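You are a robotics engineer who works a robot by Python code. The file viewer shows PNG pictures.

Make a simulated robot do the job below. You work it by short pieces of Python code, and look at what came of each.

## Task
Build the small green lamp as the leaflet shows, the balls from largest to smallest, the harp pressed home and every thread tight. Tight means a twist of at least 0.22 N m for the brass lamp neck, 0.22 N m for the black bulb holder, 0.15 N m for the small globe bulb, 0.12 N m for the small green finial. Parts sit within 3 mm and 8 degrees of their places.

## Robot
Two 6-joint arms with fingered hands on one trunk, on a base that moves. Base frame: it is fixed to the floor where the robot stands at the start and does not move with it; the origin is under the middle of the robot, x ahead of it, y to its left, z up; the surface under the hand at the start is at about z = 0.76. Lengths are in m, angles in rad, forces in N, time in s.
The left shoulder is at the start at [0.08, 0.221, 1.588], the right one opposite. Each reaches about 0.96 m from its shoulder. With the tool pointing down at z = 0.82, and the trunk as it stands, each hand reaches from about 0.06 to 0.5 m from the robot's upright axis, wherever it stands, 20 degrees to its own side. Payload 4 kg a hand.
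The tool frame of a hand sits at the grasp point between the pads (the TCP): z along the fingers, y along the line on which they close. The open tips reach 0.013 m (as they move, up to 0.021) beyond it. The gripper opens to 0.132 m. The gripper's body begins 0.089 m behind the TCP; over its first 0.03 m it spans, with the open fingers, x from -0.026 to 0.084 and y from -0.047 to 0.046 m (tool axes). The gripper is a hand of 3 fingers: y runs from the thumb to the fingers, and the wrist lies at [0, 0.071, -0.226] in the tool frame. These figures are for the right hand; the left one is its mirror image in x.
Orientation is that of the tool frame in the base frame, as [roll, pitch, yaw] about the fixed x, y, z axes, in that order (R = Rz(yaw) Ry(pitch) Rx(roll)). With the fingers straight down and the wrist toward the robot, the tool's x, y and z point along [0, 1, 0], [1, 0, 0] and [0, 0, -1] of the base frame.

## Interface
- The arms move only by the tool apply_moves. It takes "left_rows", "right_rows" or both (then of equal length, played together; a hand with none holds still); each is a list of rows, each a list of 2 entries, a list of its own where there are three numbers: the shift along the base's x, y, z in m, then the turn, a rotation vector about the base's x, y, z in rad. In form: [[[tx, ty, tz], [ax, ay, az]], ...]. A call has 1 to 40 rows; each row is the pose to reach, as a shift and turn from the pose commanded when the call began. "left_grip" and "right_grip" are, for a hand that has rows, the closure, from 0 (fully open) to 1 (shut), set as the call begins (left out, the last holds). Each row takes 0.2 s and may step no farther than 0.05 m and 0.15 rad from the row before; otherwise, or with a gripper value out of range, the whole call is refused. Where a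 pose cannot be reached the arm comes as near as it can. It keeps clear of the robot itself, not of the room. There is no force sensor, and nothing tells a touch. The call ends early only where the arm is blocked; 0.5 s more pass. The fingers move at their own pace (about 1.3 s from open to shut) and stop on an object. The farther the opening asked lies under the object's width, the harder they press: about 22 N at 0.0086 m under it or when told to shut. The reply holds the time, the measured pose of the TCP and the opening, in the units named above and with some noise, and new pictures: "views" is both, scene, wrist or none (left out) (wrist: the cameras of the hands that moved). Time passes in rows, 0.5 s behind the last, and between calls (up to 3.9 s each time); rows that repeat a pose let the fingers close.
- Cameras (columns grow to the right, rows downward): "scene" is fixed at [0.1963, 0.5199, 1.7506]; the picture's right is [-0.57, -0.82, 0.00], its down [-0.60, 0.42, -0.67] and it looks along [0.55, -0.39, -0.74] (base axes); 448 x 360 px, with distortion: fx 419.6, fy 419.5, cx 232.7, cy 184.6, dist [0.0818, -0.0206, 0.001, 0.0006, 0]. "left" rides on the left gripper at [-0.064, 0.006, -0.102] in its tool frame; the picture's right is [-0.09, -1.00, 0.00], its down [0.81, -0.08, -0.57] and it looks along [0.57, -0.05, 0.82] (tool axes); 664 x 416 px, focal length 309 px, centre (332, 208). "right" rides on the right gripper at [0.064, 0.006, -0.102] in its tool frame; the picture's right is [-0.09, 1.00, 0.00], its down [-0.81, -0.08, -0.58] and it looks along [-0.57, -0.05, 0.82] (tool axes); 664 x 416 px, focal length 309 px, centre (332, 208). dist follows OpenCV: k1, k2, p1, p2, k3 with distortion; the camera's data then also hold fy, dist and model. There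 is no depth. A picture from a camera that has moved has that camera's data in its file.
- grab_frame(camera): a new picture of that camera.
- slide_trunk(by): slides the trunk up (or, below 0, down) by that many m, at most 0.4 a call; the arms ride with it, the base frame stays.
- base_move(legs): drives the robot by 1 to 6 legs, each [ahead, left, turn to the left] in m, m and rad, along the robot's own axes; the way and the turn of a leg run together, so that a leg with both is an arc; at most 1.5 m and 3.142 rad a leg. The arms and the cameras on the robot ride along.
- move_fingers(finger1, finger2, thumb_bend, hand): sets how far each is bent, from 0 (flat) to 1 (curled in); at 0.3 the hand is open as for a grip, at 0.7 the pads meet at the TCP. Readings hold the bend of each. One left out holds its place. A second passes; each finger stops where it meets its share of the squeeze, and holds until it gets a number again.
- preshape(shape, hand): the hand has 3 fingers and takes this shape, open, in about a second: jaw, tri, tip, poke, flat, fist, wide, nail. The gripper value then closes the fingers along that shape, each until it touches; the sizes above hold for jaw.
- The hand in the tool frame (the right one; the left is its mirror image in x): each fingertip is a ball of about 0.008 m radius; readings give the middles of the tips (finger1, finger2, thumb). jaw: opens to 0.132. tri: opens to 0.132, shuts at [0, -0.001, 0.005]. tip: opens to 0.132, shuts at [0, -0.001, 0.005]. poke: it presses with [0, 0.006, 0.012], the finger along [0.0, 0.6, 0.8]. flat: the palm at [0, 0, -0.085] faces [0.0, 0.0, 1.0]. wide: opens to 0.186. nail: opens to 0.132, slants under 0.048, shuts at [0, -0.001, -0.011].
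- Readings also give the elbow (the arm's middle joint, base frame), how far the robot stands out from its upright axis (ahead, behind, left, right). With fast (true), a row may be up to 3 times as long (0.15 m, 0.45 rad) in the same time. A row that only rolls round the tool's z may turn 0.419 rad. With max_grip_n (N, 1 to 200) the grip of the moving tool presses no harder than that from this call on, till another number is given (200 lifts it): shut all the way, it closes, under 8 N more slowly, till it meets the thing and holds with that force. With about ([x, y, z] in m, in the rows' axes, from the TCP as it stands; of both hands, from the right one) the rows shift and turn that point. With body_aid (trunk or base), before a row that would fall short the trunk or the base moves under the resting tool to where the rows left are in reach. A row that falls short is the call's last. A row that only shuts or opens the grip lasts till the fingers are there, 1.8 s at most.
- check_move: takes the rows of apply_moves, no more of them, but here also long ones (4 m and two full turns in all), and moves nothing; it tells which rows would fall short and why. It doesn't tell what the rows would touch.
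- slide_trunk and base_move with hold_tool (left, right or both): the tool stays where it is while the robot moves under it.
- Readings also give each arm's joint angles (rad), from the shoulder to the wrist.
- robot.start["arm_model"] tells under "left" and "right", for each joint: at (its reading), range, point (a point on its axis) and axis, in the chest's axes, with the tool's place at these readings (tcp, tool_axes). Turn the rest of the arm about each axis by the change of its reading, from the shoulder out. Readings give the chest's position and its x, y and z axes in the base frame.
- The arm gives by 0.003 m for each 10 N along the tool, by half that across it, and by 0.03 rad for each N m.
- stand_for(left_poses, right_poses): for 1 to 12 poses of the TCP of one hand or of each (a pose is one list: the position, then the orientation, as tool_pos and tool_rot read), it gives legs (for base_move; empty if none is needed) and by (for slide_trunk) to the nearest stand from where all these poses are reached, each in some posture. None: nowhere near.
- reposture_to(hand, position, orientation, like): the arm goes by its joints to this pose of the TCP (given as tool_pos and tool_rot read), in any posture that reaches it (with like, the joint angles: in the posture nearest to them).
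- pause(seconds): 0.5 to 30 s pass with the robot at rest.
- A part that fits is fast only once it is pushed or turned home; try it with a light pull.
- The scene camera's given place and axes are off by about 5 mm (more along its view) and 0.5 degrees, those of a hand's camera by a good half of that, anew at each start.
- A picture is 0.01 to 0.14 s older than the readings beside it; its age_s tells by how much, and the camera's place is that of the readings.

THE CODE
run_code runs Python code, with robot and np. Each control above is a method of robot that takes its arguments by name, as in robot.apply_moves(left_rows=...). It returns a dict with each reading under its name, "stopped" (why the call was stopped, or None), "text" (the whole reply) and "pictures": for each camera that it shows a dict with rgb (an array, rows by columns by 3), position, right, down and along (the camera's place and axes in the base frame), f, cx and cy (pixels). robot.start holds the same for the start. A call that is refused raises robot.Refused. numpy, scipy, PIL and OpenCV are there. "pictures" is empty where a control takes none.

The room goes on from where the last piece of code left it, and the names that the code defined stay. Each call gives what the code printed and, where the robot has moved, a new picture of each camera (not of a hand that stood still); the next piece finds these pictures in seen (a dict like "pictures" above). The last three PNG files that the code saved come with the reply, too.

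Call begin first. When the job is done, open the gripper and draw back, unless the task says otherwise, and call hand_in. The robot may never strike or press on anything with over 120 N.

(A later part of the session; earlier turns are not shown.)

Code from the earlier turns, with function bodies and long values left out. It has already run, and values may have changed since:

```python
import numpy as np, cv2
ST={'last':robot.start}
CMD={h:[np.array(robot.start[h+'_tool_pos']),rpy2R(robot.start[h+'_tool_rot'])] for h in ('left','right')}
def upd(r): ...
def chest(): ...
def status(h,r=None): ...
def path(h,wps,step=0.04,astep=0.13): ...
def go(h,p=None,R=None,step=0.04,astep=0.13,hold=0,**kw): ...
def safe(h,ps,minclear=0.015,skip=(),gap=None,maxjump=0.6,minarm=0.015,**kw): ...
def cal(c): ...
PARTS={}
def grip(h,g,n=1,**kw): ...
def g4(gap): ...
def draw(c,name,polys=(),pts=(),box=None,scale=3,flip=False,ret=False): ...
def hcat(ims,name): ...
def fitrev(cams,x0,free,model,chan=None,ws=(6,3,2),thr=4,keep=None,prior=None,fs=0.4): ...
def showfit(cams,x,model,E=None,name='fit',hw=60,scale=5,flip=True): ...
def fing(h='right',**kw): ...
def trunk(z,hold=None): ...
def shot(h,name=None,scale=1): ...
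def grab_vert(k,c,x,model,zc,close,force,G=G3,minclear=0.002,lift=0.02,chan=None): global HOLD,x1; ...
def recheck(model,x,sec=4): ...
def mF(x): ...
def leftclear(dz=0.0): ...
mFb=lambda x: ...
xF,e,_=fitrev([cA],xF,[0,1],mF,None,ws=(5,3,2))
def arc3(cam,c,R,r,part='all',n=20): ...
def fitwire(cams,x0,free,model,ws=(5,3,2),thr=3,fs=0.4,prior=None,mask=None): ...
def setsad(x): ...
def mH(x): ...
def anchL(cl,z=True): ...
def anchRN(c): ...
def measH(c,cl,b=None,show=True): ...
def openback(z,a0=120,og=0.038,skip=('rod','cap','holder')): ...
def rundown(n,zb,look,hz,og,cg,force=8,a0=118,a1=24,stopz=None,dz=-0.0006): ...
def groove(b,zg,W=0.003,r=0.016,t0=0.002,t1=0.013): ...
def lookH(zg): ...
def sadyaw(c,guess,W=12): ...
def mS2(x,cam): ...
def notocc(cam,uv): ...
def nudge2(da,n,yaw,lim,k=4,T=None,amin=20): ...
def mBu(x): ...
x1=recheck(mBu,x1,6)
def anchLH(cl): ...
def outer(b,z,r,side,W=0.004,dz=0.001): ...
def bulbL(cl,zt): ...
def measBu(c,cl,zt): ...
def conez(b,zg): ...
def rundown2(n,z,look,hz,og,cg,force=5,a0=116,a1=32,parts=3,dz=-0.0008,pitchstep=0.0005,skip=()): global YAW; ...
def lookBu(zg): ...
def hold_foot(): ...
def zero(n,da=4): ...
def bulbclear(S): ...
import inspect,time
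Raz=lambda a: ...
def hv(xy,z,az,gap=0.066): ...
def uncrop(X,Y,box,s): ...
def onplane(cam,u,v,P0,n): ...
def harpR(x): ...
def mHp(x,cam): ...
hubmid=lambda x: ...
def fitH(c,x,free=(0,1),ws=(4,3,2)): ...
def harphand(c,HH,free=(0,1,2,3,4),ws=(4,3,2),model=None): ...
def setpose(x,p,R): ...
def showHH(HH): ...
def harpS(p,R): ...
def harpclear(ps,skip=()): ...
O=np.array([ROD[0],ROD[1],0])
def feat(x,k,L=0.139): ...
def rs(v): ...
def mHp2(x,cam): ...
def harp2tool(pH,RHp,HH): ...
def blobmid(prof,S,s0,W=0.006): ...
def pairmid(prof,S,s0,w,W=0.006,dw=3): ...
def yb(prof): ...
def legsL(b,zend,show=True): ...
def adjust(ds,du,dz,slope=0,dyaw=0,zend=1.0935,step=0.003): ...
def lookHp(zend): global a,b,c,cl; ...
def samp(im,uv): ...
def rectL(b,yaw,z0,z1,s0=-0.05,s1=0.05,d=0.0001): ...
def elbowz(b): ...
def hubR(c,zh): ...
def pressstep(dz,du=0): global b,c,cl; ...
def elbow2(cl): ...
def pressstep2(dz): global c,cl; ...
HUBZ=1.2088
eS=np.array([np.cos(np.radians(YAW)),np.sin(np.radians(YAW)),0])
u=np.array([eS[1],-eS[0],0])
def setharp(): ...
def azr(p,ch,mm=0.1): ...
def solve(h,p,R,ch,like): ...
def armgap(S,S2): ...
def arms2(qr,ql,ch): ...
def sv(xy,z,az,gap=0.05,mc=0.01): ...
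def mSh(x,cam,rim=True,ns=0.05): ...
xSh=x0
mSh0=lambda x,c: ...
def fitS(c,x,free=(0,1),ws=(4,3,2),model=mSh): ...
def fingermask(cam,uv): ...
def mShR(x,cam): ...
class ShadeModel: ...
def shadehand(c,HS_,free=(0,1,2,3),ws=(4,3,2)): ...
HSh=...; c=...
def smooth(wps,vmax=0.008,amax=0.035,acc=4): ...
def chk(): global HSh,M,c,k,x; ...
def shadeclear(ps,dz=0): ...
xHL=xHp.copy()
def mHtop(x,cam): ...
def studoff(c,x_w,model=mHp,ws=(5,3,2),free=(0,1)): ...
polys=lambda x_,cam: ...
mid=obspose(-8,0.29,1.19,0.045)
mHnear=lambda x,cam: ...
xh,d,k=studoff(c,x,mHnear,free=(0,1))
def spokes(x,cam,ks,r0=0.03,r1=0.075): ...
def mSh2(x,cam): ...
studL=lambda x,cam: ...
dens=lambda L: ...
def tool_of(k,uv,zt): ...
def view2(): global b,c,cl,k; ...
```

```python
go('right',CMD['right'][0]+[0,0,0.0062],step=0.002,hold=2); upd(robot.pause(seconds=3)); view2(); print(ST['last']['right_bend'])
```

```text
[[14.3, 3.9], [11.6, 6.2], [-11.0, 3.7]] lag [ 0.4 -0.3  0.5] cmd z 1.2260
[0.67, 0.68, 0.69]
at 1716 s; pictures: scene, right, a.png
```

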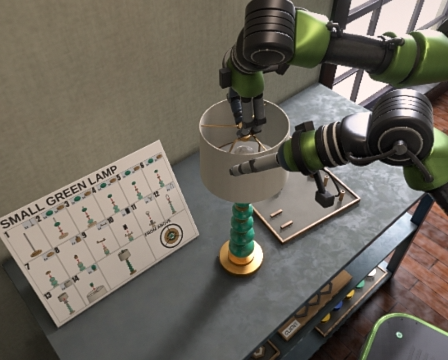

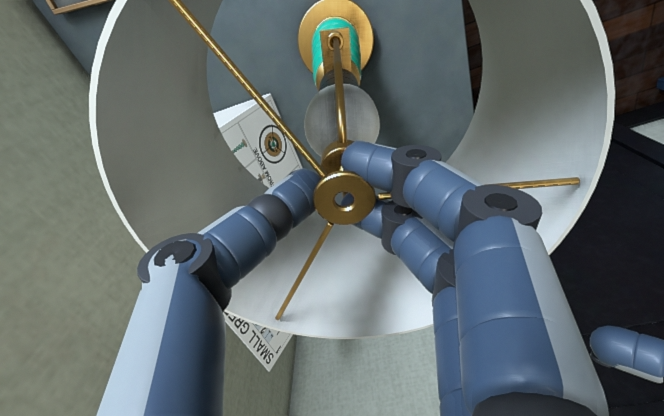

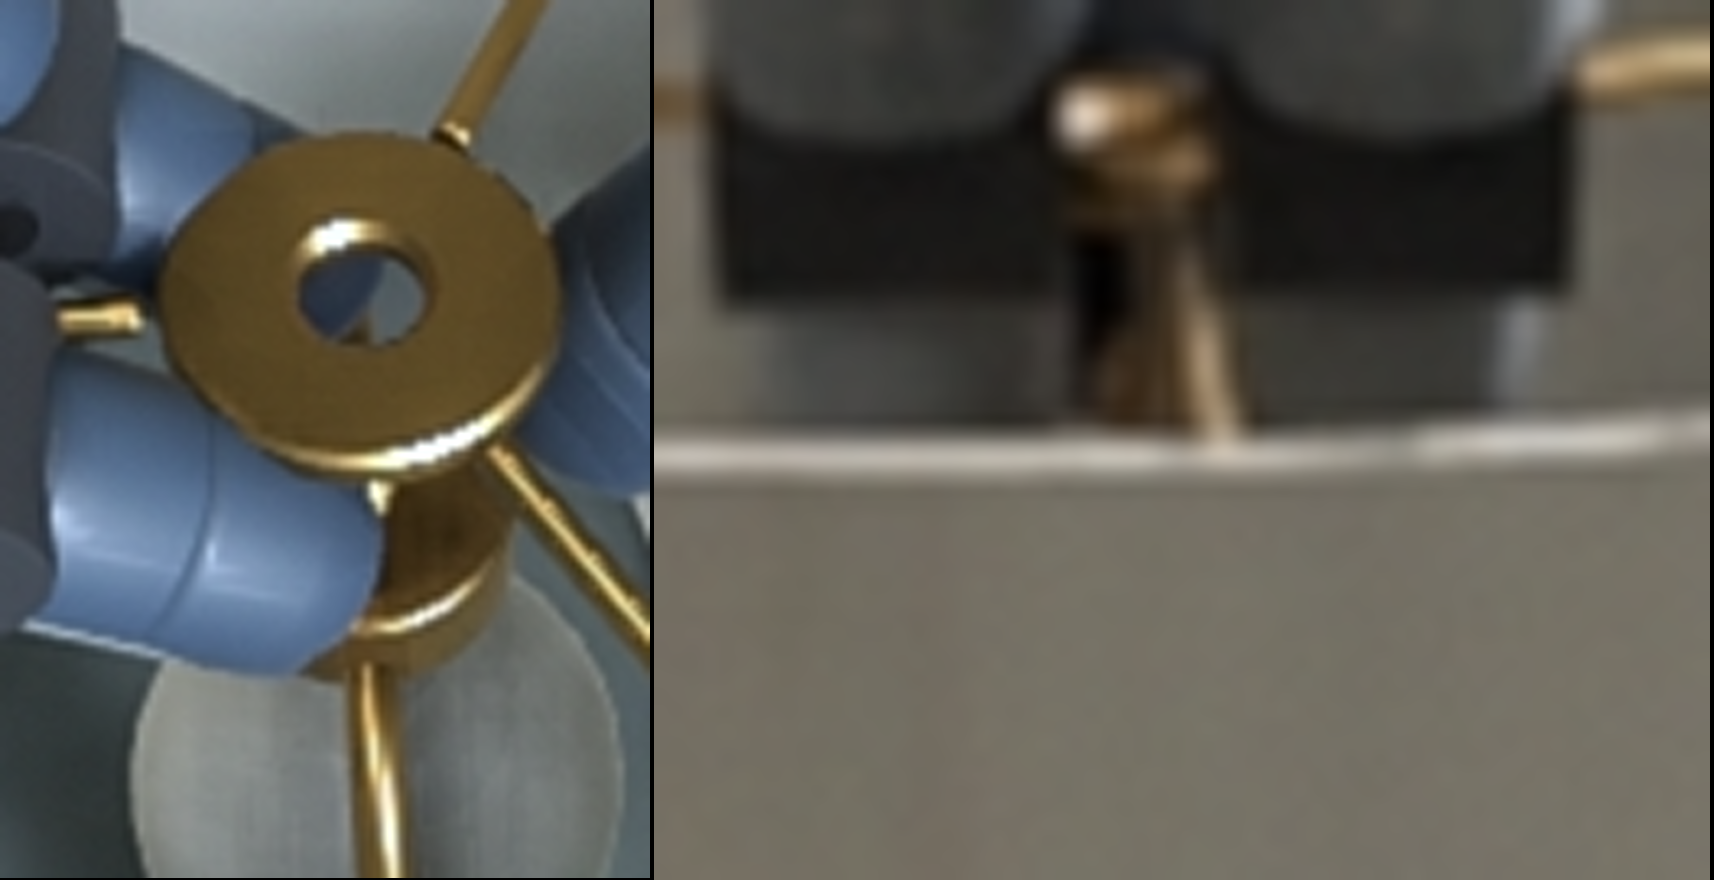

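```python
def offs(k,c,zw=-0.0045):
    p_,R_=k['tool']; x=setpose(xSh,p_+R_@np.array([0,0.006,zw]),R_@HSh[1]); m=lambda x,cam:mSh(x,cam,False)[:3]
    uv=HOLEUV; x[:3]=onplane(k,*uv,p_+R_@[0,0,zw],R_[:,2]); x,e=fitwire([k],x,[0,1],m,ws=(4,3,2)); w=R_.T@(x[:3]-p_)
    xh,e2=fitwire([k],xHL,[0,1],mHnear,ws=(5,3,2)); s=R_.T@(xh[:3]-p_); print('  washer y %.1f (e %.2f) stud y %.1f (e %.2f)'%(w[1]*1e3,e,s[1]*1e3,e2)); return s[1]-w[1]
HOLEUV=(344,199); dy=offs(k,c)
go('right',CMD['right'][0]+[0,0,-0.0027]-u*(dy+0.0006)-eS*0.0003,step=0.001,hold=2)
fing('right',finger1=0.668,finger2=0.664,thumb_bend=0.68); upd(robot.pause(seconds=1.5)); view2(); dy=offs(k,c,-0.003)
```

```text
washer y 5.4 (e 0.56) stud y 7.1 (e 0.42)
{'finger1': 0.668, 'finger2': 0.664, 'thumb_bend': 0.68} [[0.0121, 0.0137, 0.0045], [-0.0122, 0.0154, 0.0065], [-0.0001, -0.0149, 0.0054]] [0.68, 0.66, 0.68] 0.0138 None
[[18.0, 3.5], [14.2, 7.1], [-10.7, 3.5]] lag [-0.3  1.3  0.3] cmd z 1.2233
  washer y 6.3 (e 0.48) stud y 4.4 (e 0.51)
at 1721 s; pictures: scene, right, a.png
```

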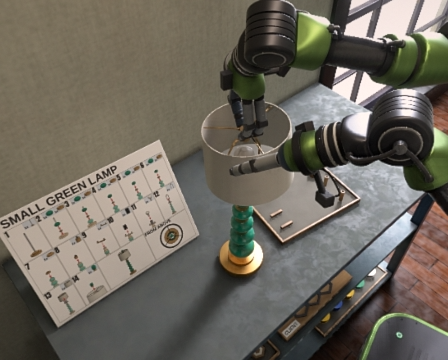

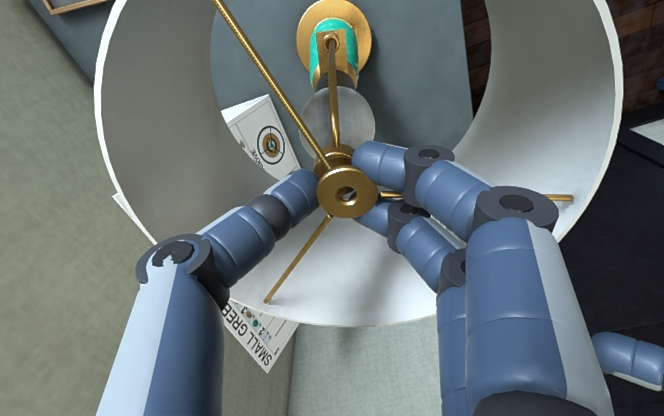

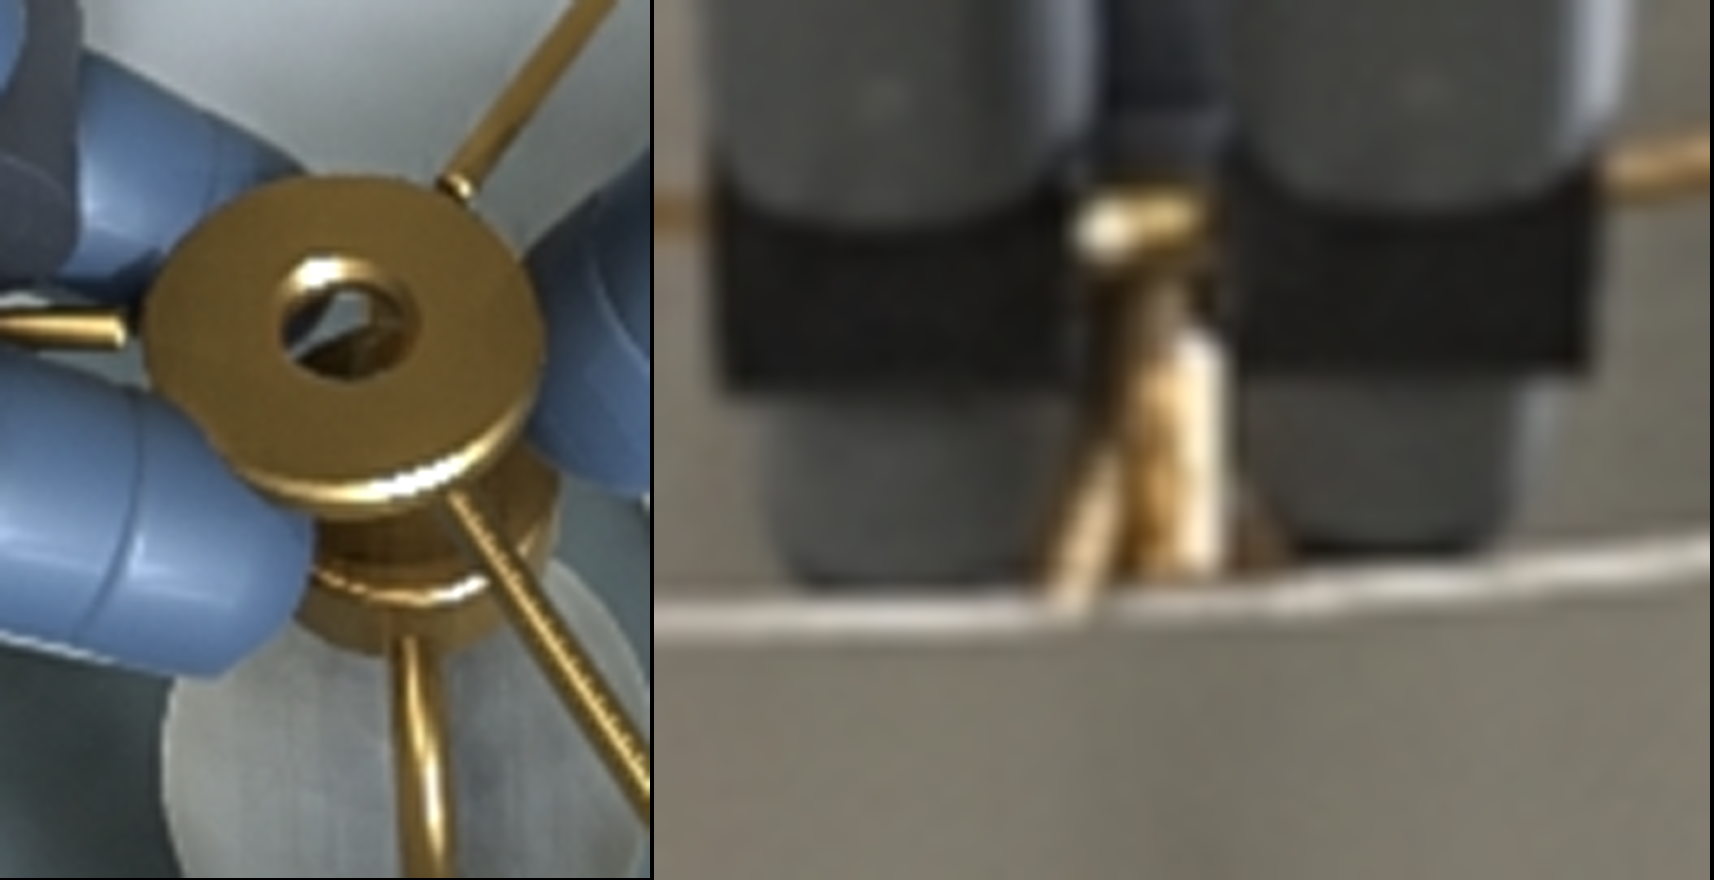

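```python
go('right',CMD['right'][0]+u*0.0020-eS*0.0010+[0,0,0.0003],step=0.001,hold=1); view2(); HOLEUV=(346,194); dy=offs(k,c,-0.002)
```

```text
[[18.0, 3.5], [12.9, 6.1], [-10.0, 2.2]] lag [1.4 0.8 0.4] cmd z 1.2236
  washer y 7.7 (e 0.61) stud y 6.7 (e 0.23)
at 1722 s; pictures: scene, a.png
```

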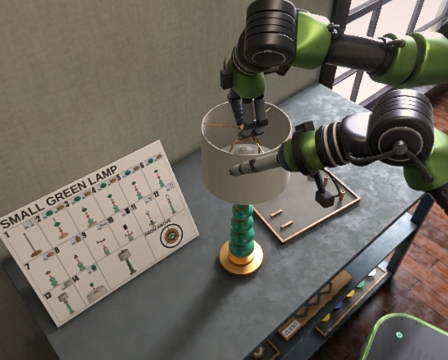

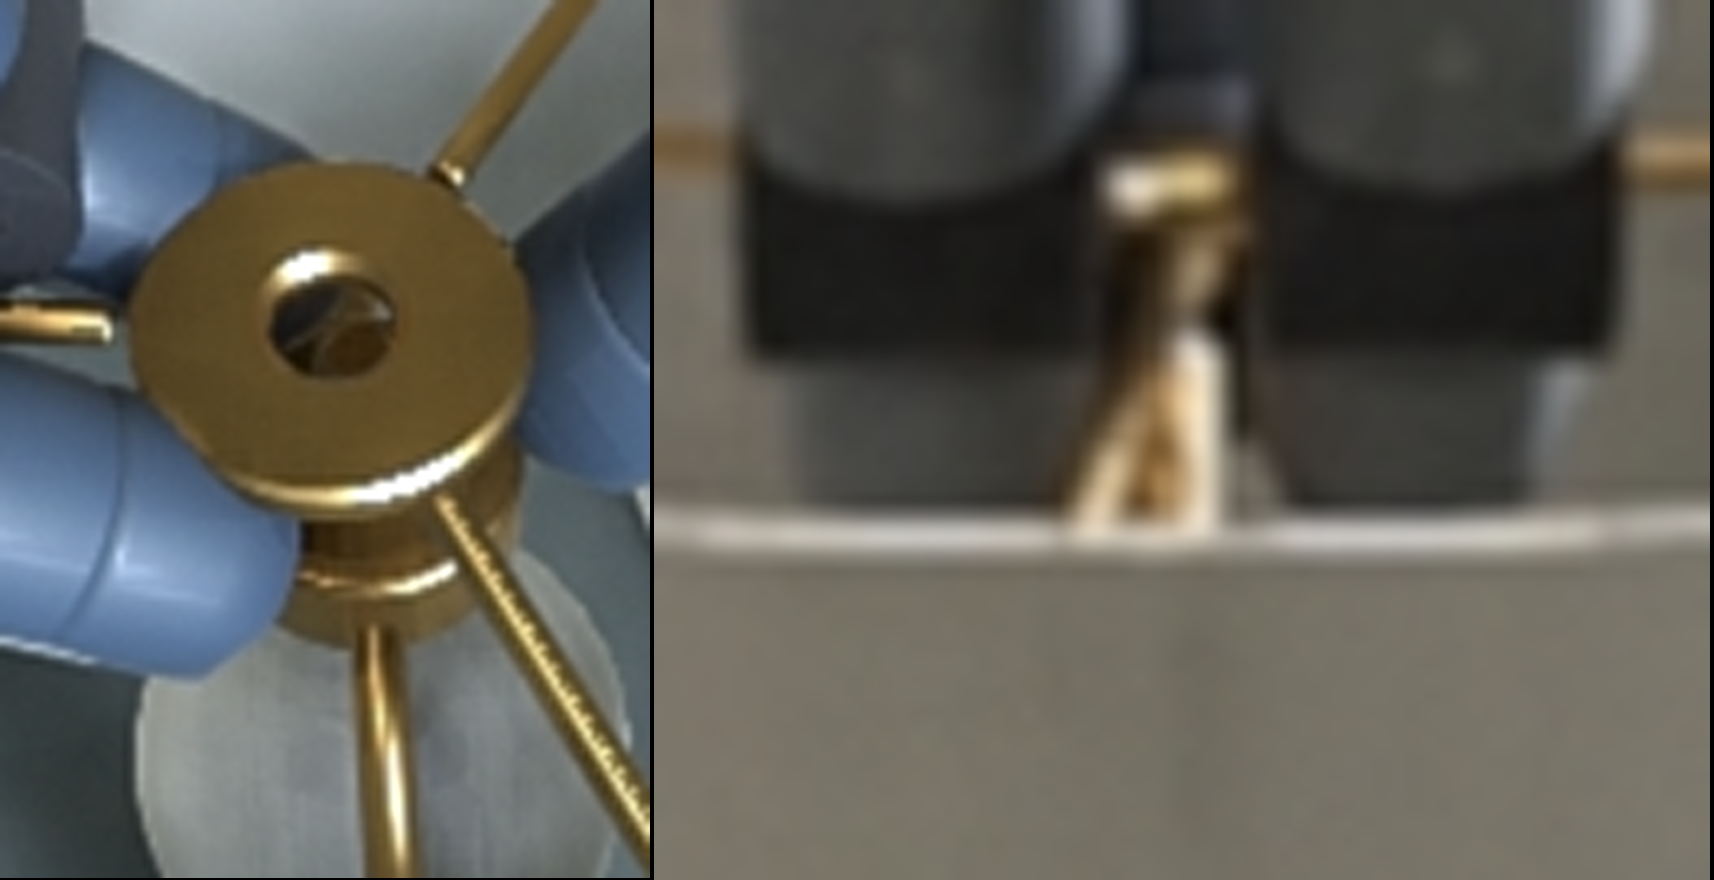

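```python
go('right',CMD['right'][0]+u*0.0003-eS*0.0003+[0,0,-0.0012],step=0.001,hold=1)
fing('right',finger1=0.660,finger2=0.652,thumb_bend=0.668); view2()
```

```text
{'finger1': 0.66, 'finger2': 0.652, 'thumb_bend': 0.668} [[0.0116, 0.0152, 0.004], [-0.0117, 0.0118, 0.0071], [-0.0001, -0.0207, 0.005]] [0.66, 0.67, 0.65] 0.022 None
[[15.2, 4.0], [11.8, 7.1], [-20.7, 5.0]] lag [-0.7  0.1  1.4] cmd z 1.2224
at 1725 s; pictures: scene, right, a.png
```

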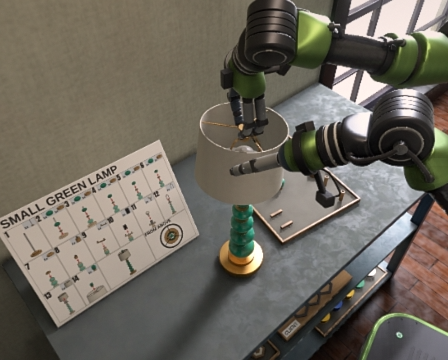

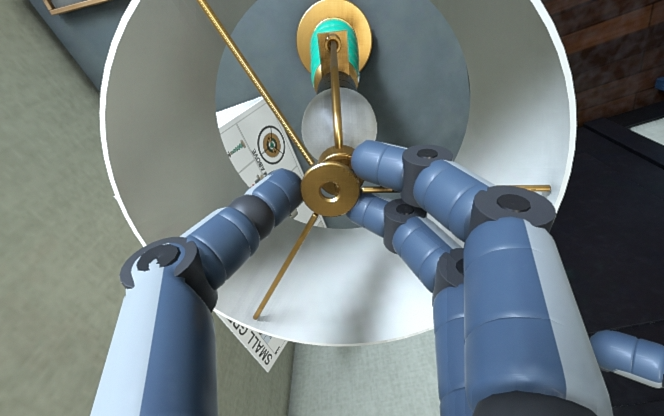

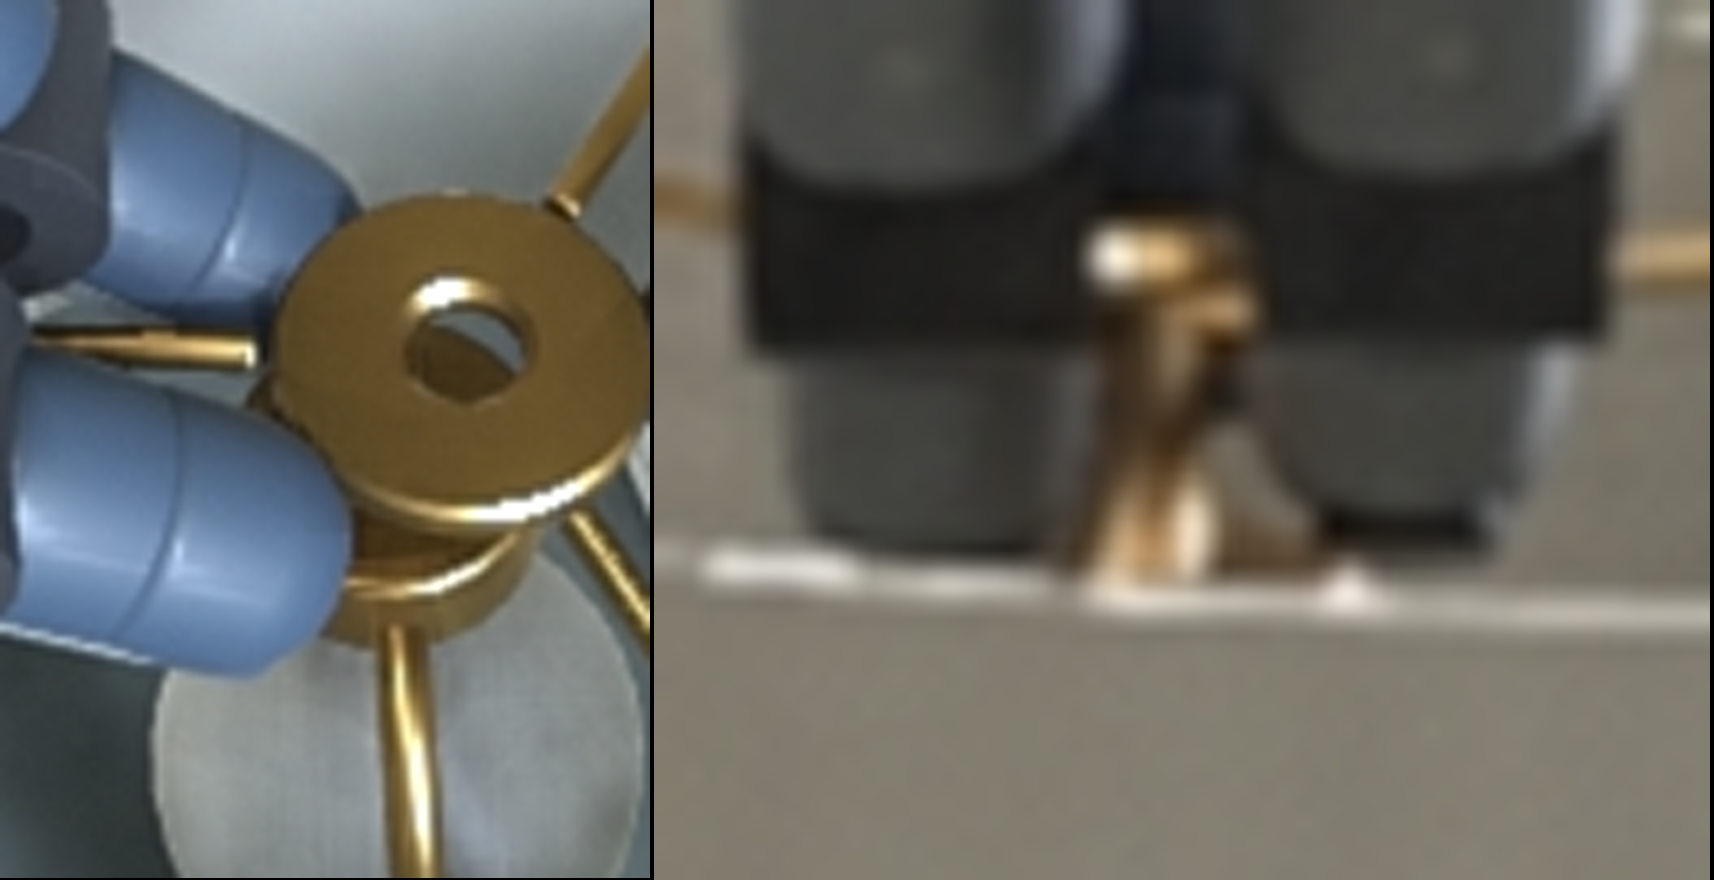

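```python
go('right',CMD['right'][0]+[0,0,0.0018],step=0.001)
fing('right',finger1=0.63,finger2=0.63); view2()
```

```text
{'finger1': 0.63, 'finger2': 0.63} [[0.0119, 0.0193, 0.0046], [-0.0126, 0.0196, 0.0048], [-0.0002, -0.0175, 0.0052]] [0.63, 0.63, 0.66] 0.0229 None
[[19.3, 4.6], [19.6, 4.8], [-17.5, 5.2]] lag [-0.6  0.8  0.8] cmd z 1.2242
at 1728 s; pictures: scene, a.png
```

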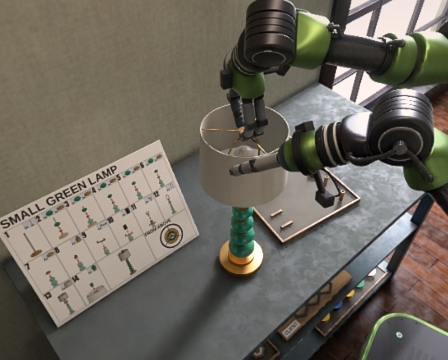

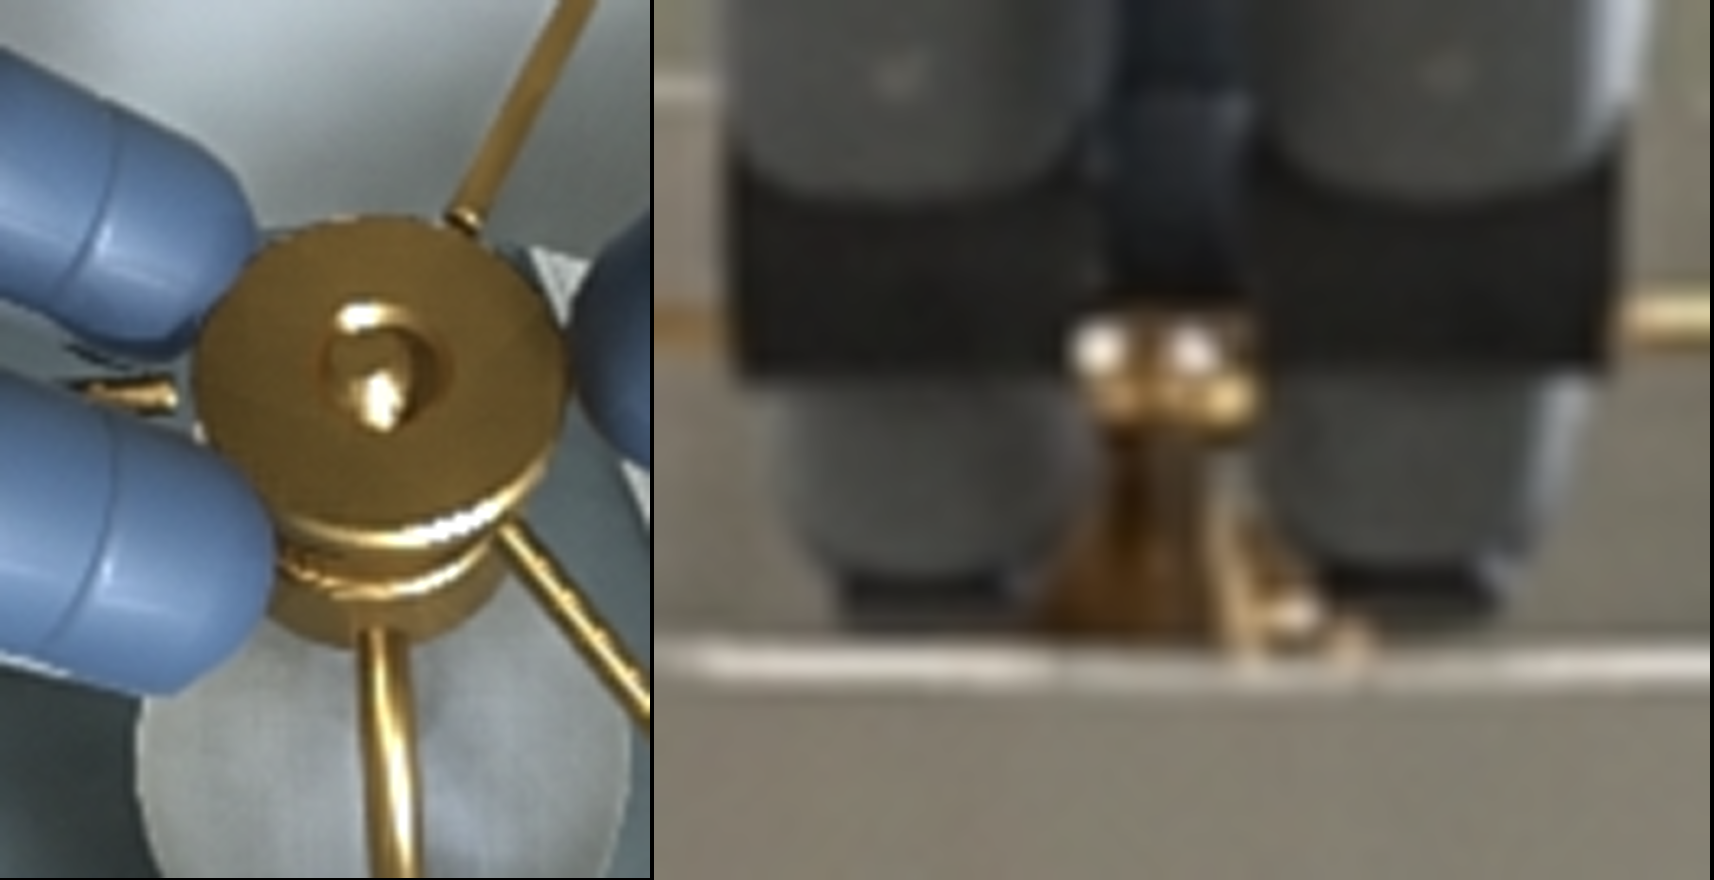

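```python
fing('right',finger1=0.60,finger2=0.60,thumb_bend=0.61); upd(robot.pause(seconds=1.5)); view2()
```

```text
{'finger1': 0.6, 'finger2': 0.6, 'thumb_bend': 0.61} [[0.012, 0.0252, 0.005], [-0.0128, 0.0237, 0.0048], [0.0003, -0.0231, 0.004]] [0.6, 0.6, 0.61] 0.0351 None
[[25.2, 5.0], [23.7, 4.8], [-23.1, 4.0]] lag [-0.5  0.7  1. ] cmd z 1.2242
at 1731 s; pictures: scene, right, a.png
```

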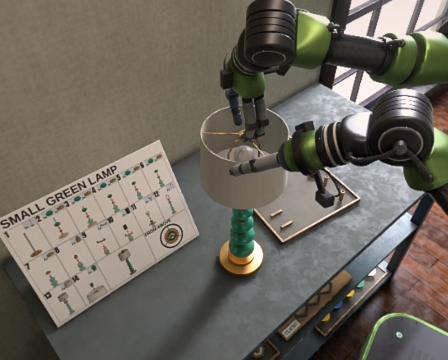

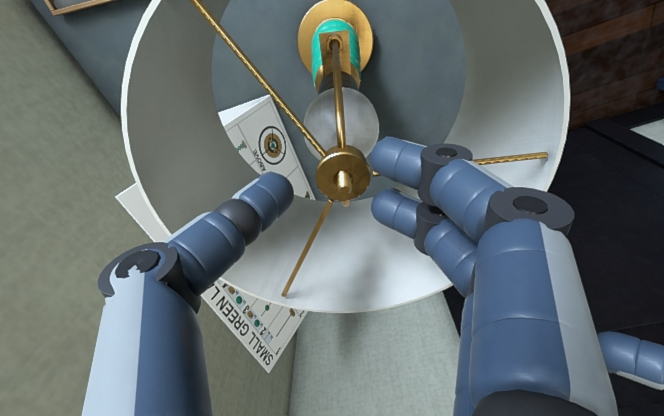

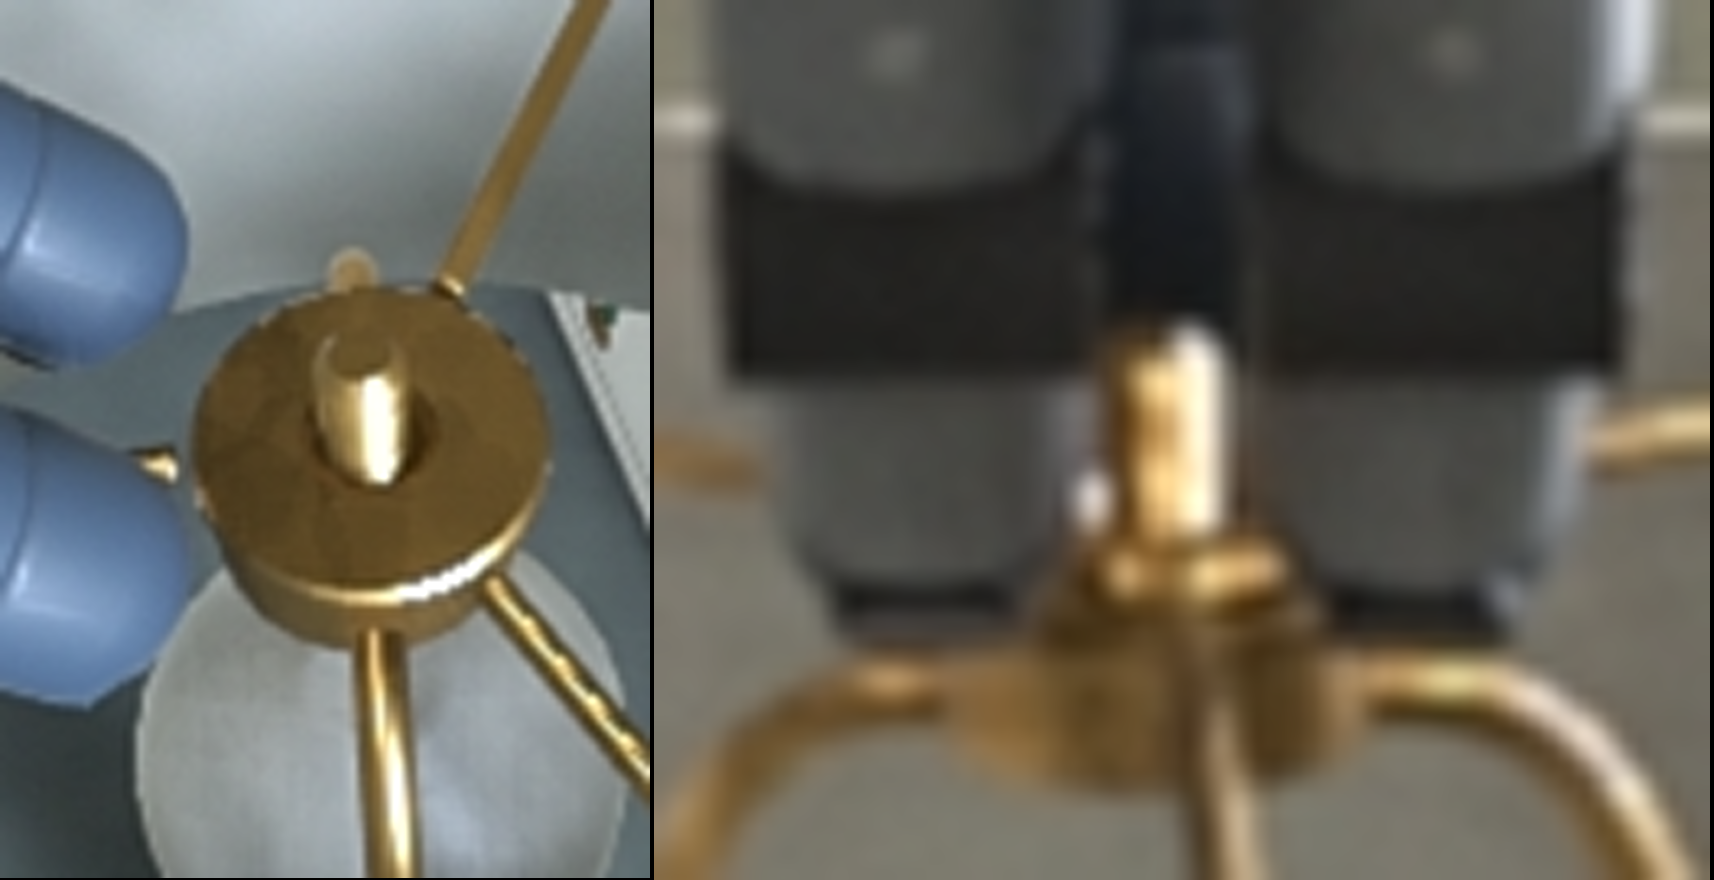

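```python
go('right',CMD['right'][0]+[0,0,0.035],step=0.006,hold=1); grip('right',g4(0.05),n=1); upd(robot.pause(seconds=1))
c=shot('right'); cl=shot('left'); k=cal(c); b=cal(cl)
x=xSh.copy(); x[:6]=[O[0],O[1],HUBZ+0.003,np.radians(175),0,0]
def mSh3(x,cam):
    c_=x[:3]; R=harpR(x)
    if cam['hand']=='right': return mSh(x,cam,False)[:2]+spokes(x,cam,(1,2),0.02)
    far=arc3(cam,c_+R[:,2]*x[12],R,x[11],'far',40); near=arc3(cam,c_+R[:,2]*x[12],R,x[11]-0.002,'near',40)
    return spokes(x,cam,(1,2),0.02)+[far,near[6:-6]]
xr,e=fitwire([k],x,[0,1,3],mSh3,ws=(8,5,3,2)); print(np.round(xr[:3],4),np.degrees(xr[3]),e)
xl,e=fitwire([b],xr,[1,2,4,5],mSh3,ws=(5,3,2)); print(np.round(xl[:6],4),e)
hcat([draw(b,None,polys=[dens(mSh3(xl,b))],box=(195,20,465,240),scale=4.2,flip=True,ret=True),draw(b,None,box=(300,165,356,222),scale=14,flip=True,ret=True)],'a')
```

```text
[0.6984 0.1439 1.2118] 175.2627777660415 0.42053732750354805
[ 0.6984  0.1448  1.2122  3.0589 -0.0151  0.0022] 0.5384398186199275
at 1734 s; pictures: scene, right, a.png
```

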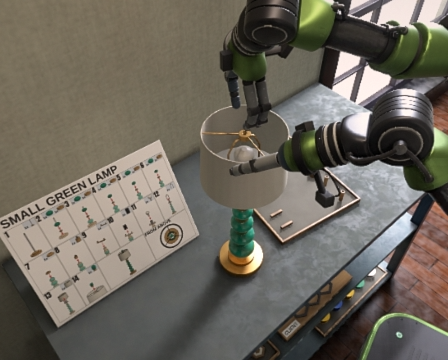

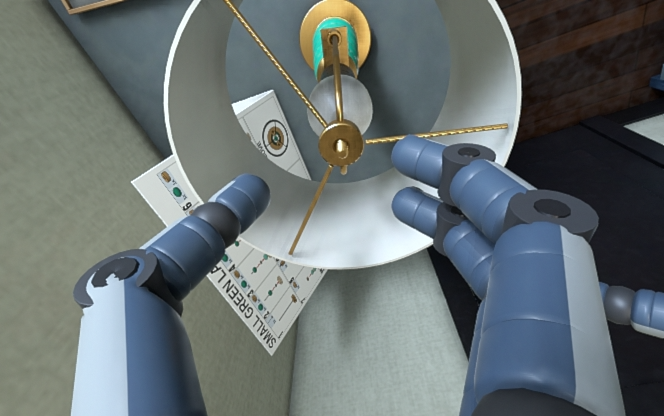

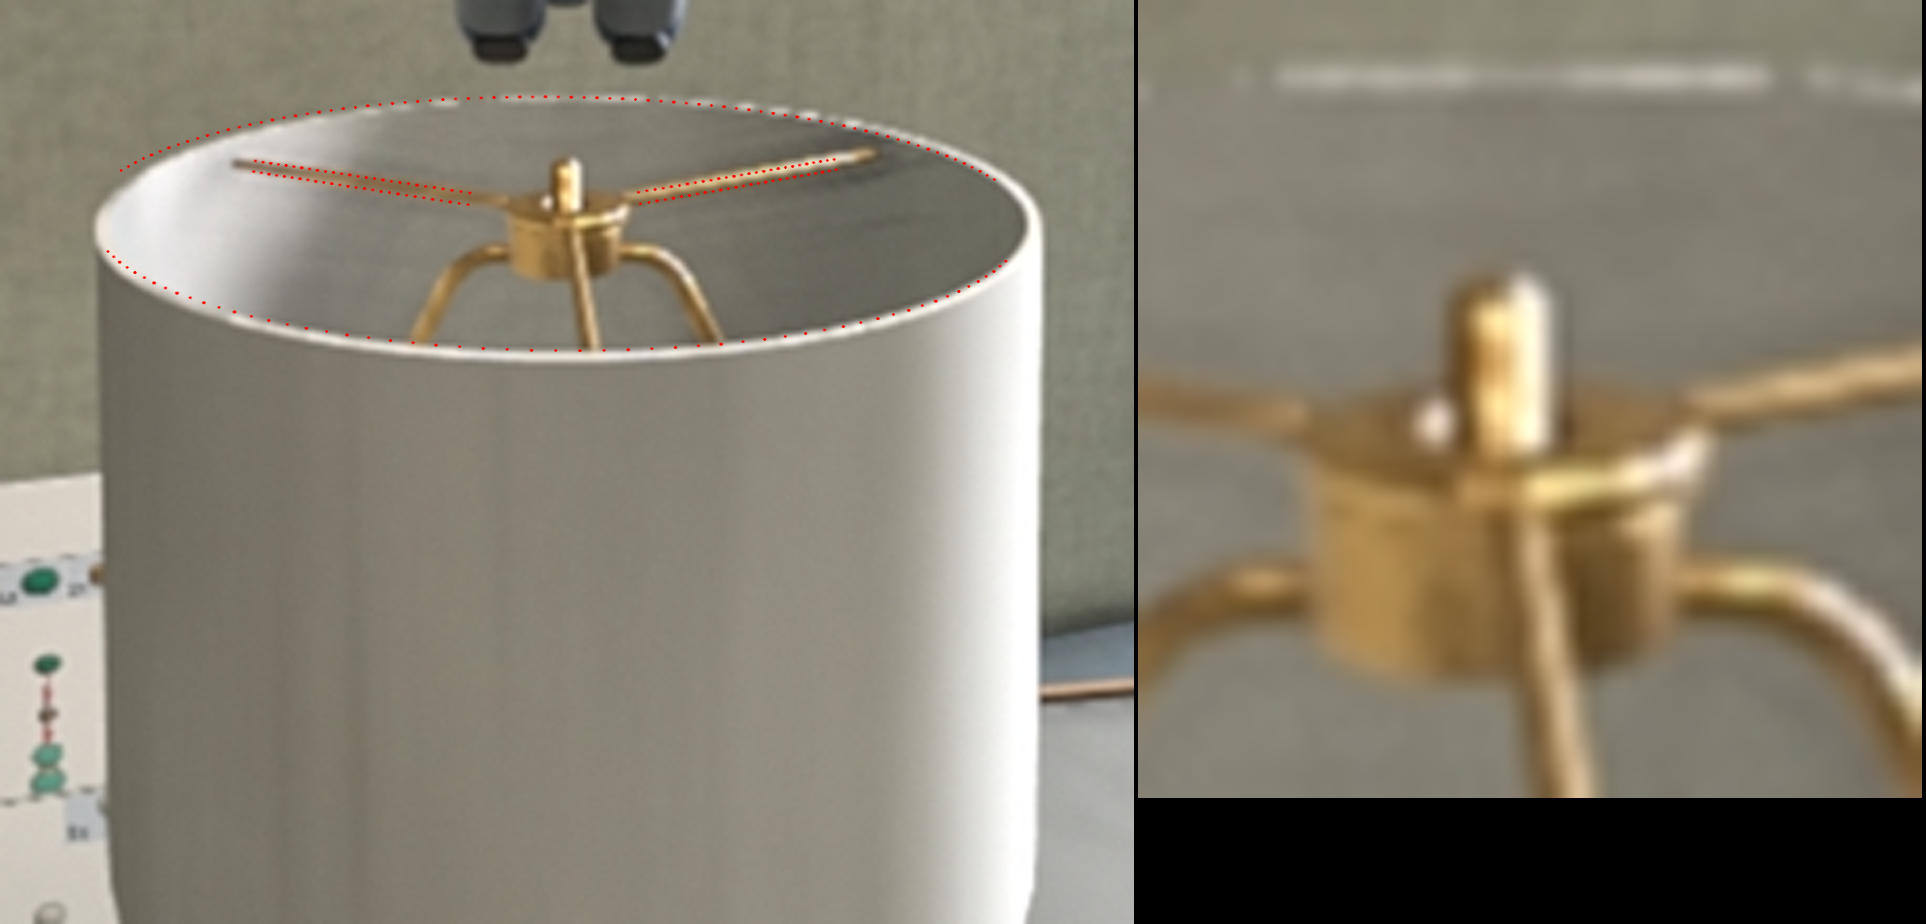

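```python
WTOP=HUBZ+0.003
PARTS['shadeOn']=[O[0],O[1],0.097,WTOP+0.005,WTOP-0.12]
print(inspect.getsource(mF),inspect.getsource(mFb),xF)
for cz in (1.36,1.40,1.44,1.48):
    ch=(chest()[0]*[1,1,0]+[0,0,cz],chest()[1]); print(cz,[azr(np.array([0.8396,-0.1038,z]),ch) for z in (0.80,0.87)])
print([azr(O+[0,0,z],chest()) for z in (1.24,1.26,1.29)])
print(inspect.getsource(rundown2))
```

```text
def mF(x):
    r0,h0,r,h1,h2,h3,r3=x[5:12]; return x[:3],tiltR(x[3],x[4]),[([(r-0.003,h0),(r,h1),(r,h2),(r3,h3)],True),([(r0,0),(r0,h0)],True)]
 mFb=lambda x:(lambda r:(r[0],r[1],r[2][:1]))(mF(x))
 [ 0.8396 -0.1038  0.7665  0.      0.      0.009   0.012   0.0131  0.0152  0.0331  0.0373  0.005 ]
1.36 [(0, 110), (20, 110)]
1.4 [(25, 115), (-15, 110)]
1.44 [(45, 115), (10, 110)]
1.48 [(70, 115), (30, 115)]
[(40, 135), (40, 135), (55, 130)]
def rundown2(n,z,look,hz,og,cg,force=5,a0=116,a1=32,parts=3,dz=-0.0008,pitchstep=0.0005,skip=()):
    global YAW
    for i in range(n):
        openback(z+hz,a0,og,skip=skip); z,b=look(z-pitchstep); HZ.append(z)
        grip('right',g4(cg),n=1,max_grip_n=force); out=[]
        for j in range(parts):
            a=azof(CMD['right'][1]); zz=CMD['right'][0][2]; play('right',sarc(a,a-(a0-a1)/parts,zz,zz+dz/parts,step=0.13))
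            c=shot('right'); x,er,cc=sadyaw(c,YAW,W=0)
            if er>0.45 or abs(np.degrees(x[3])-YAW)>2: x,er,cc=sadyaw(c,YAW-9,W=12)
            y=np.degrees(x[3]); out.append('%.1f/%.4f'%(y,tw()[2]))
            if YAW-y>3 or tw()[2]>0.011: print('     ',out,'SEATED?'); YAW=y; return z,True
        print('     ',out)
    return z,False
at 1734 s; pictures: none, as the robot has not moved
```

```python
safe('left',path('left',[(mid[0],mid[1],0.02)]),minclear=0.015)
FXY=xF[:2].copy()
ps=path('right',[(O+[0,0,1.29],Raz(82),0.02),((0.80,-0.03,1.28),Raz(80),0.03),((FXY[0],FXY[1],1.20),Raz(75),0.03),((FXY[0],FXY[1],1.06),Raz(70),0.03)])
safe('right',ps,gap=0.05,minclear=0.02); print('left after ride',leftclear(-0.19))
trunk(1.396); status('right'); status('left')
safe('right',path('right',[((FXY[0],FXY[1],0.845),Raz(70),0.02)]),gap=0.05,minclear=0.01); go('right',hold=1)
c=shot('right'); cA=cal(c); x,e,_=fitrev([cA],xF,[0,1],mF,None,ws=(6,4,2)); print(x[:3],e); showfit([cA],x,mF,hw=60,scale=6,name='a')
```

```text
chk left n=4 ikerr 0.0000 margin 0.17 jump 0.06 clear 0.045 ('f2nailtip', 'shadeOn', 0) arms 0.087 ('fore', 'other-fore', 0) qend [ 0.3  -0.27  2.4   0.04 -1.07 -2.22]
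chk right n=18 ikerr 0.0000 margin 0.24 jump 0.10 clear 0.041 ('f2nailtip', 'shadeOn', 0) arms 0.139 ('fore', 'other-fore', 0) qend [-0.29  0.51  1.2  -0.61 -1.36 -2.06]
left after ride (0.10058709524833809, 'thtip', 'shadeOn')
trunk [0.1905, -0.275, 1.3966] None
right t 1742.8 pos [ 0.8418 -0.1033  0.8699] err [0. 0. 0.] rerr [0. 0. 0.] gap 0.0503 q [-0.286, 0.496, 0.0, 1.225, -0.607, -1.365, -2.068] stop None
left t 1742.8 pos [0.5279 0.1718 1.0226] err [0. 0. 0.] rerr [0. 0. 0.] gap 0.1315 q [0.312, -0.274, 0.0, 2.405, 0.049, -1.066, -2.229] stop None
chk right n=2 ikerr 0.0000 margin 0.68 jump 0.07 clear 0.029 ('thnailtip', 'fin', 1) arms 0.232 ('fore', 'other-f2nailtip', 1) qend [-0.29  0.51  1.12 -0.62 -1.3  -2.01]
[ 0.8398 -0.1034  0.7665] 0.38640193023161373
at 1745 s; pictures: scene, right, left, a.png
```

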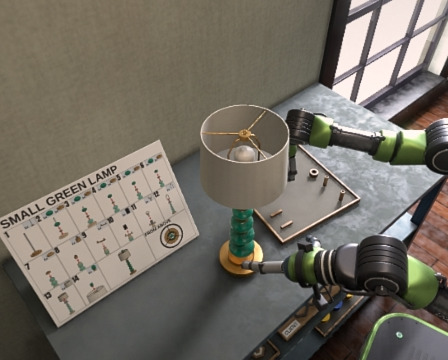

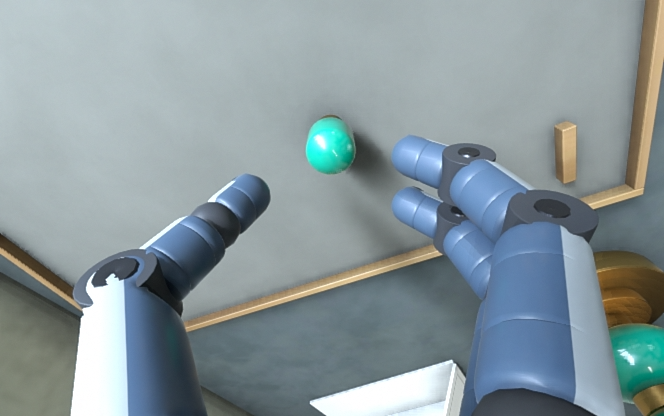

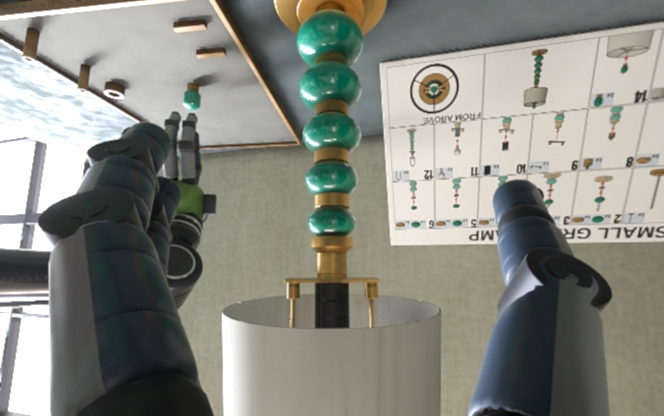

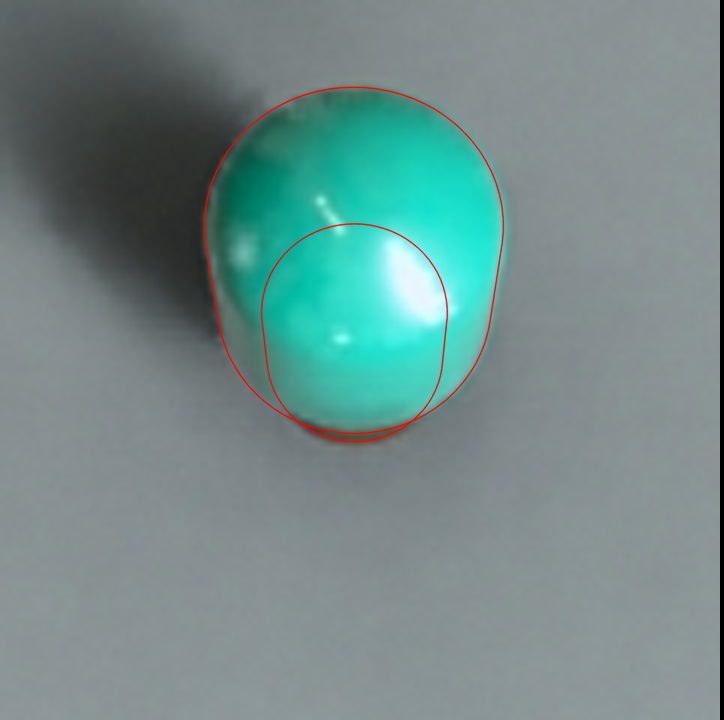

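```python
grip('right',g4(0.040),n=1)
grab_vert('fin',c,x,mFb,0.7915,0.006,8,G=np.array([0,0.0015,0.005]),lift=0.015)
x1=recheck(mFb,x1,4)
```

```text
chk right n=5 ikerr 0.0000 margin 0.73 jump 0.05 clear 0.049 ('f2j2', 'table', 4) arms 0.228 ('fore', 'other-f2nailtip', 4) qend [-0.29  0.53  0.96 -0.65 -1.19 -1.93]
corr [ 1.0806 -0.7858  0.9982] 0.27502013076641774
chk right n=3 ikerr 0.0000 margin 0.82 jump 0.04 clear 0.042 ('f2j2', 'table', 2) arms 0.228 ('fore', 'other-f2nailtip', 0) qend [-0.29  0.54  0.93 -0.66 -1.17 -1.91]
right t 1748.1 pos [ 0.8403 -0.1032  0.7956] err [-1.6  0.2 -0.8] rerr [-0.002  0.003 -0.   ] gap 0.0405 q [-0.288, 0.524, 0.0, 0.958, -0.653, -1.183, -1.918] stop None
before closing [0.0003 0.0014 0.0285]
[[0.0127, 0.0186, 0.005], [-0.0125, 0.0181, 0.0045], [0.0001, -0.0168, 0.0028]] 0.0221
right t 1750.5 pos [ 0.8414 -0.1026  0.8103] err [-0.5  0.8 -1.1] rerr [-0.002  0.003 -0.   ] gap 0.0216 q [-0.29, 0.513, 0.0, 1.023, -0.641, -1.225, -1.95] stop None
[ 0.8399 -0.1015  0.7834  0.0449 -0.0599] 0.16872811610673466 hold [-0.0012  0.0016  0.0276]
after pause: shift mm [ 0.3006  0.1333 -0.0698] tilt [ 0.0352 -0.041 ] 0.0221
at 1755 s; pictures: scene, right, fit.png
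```

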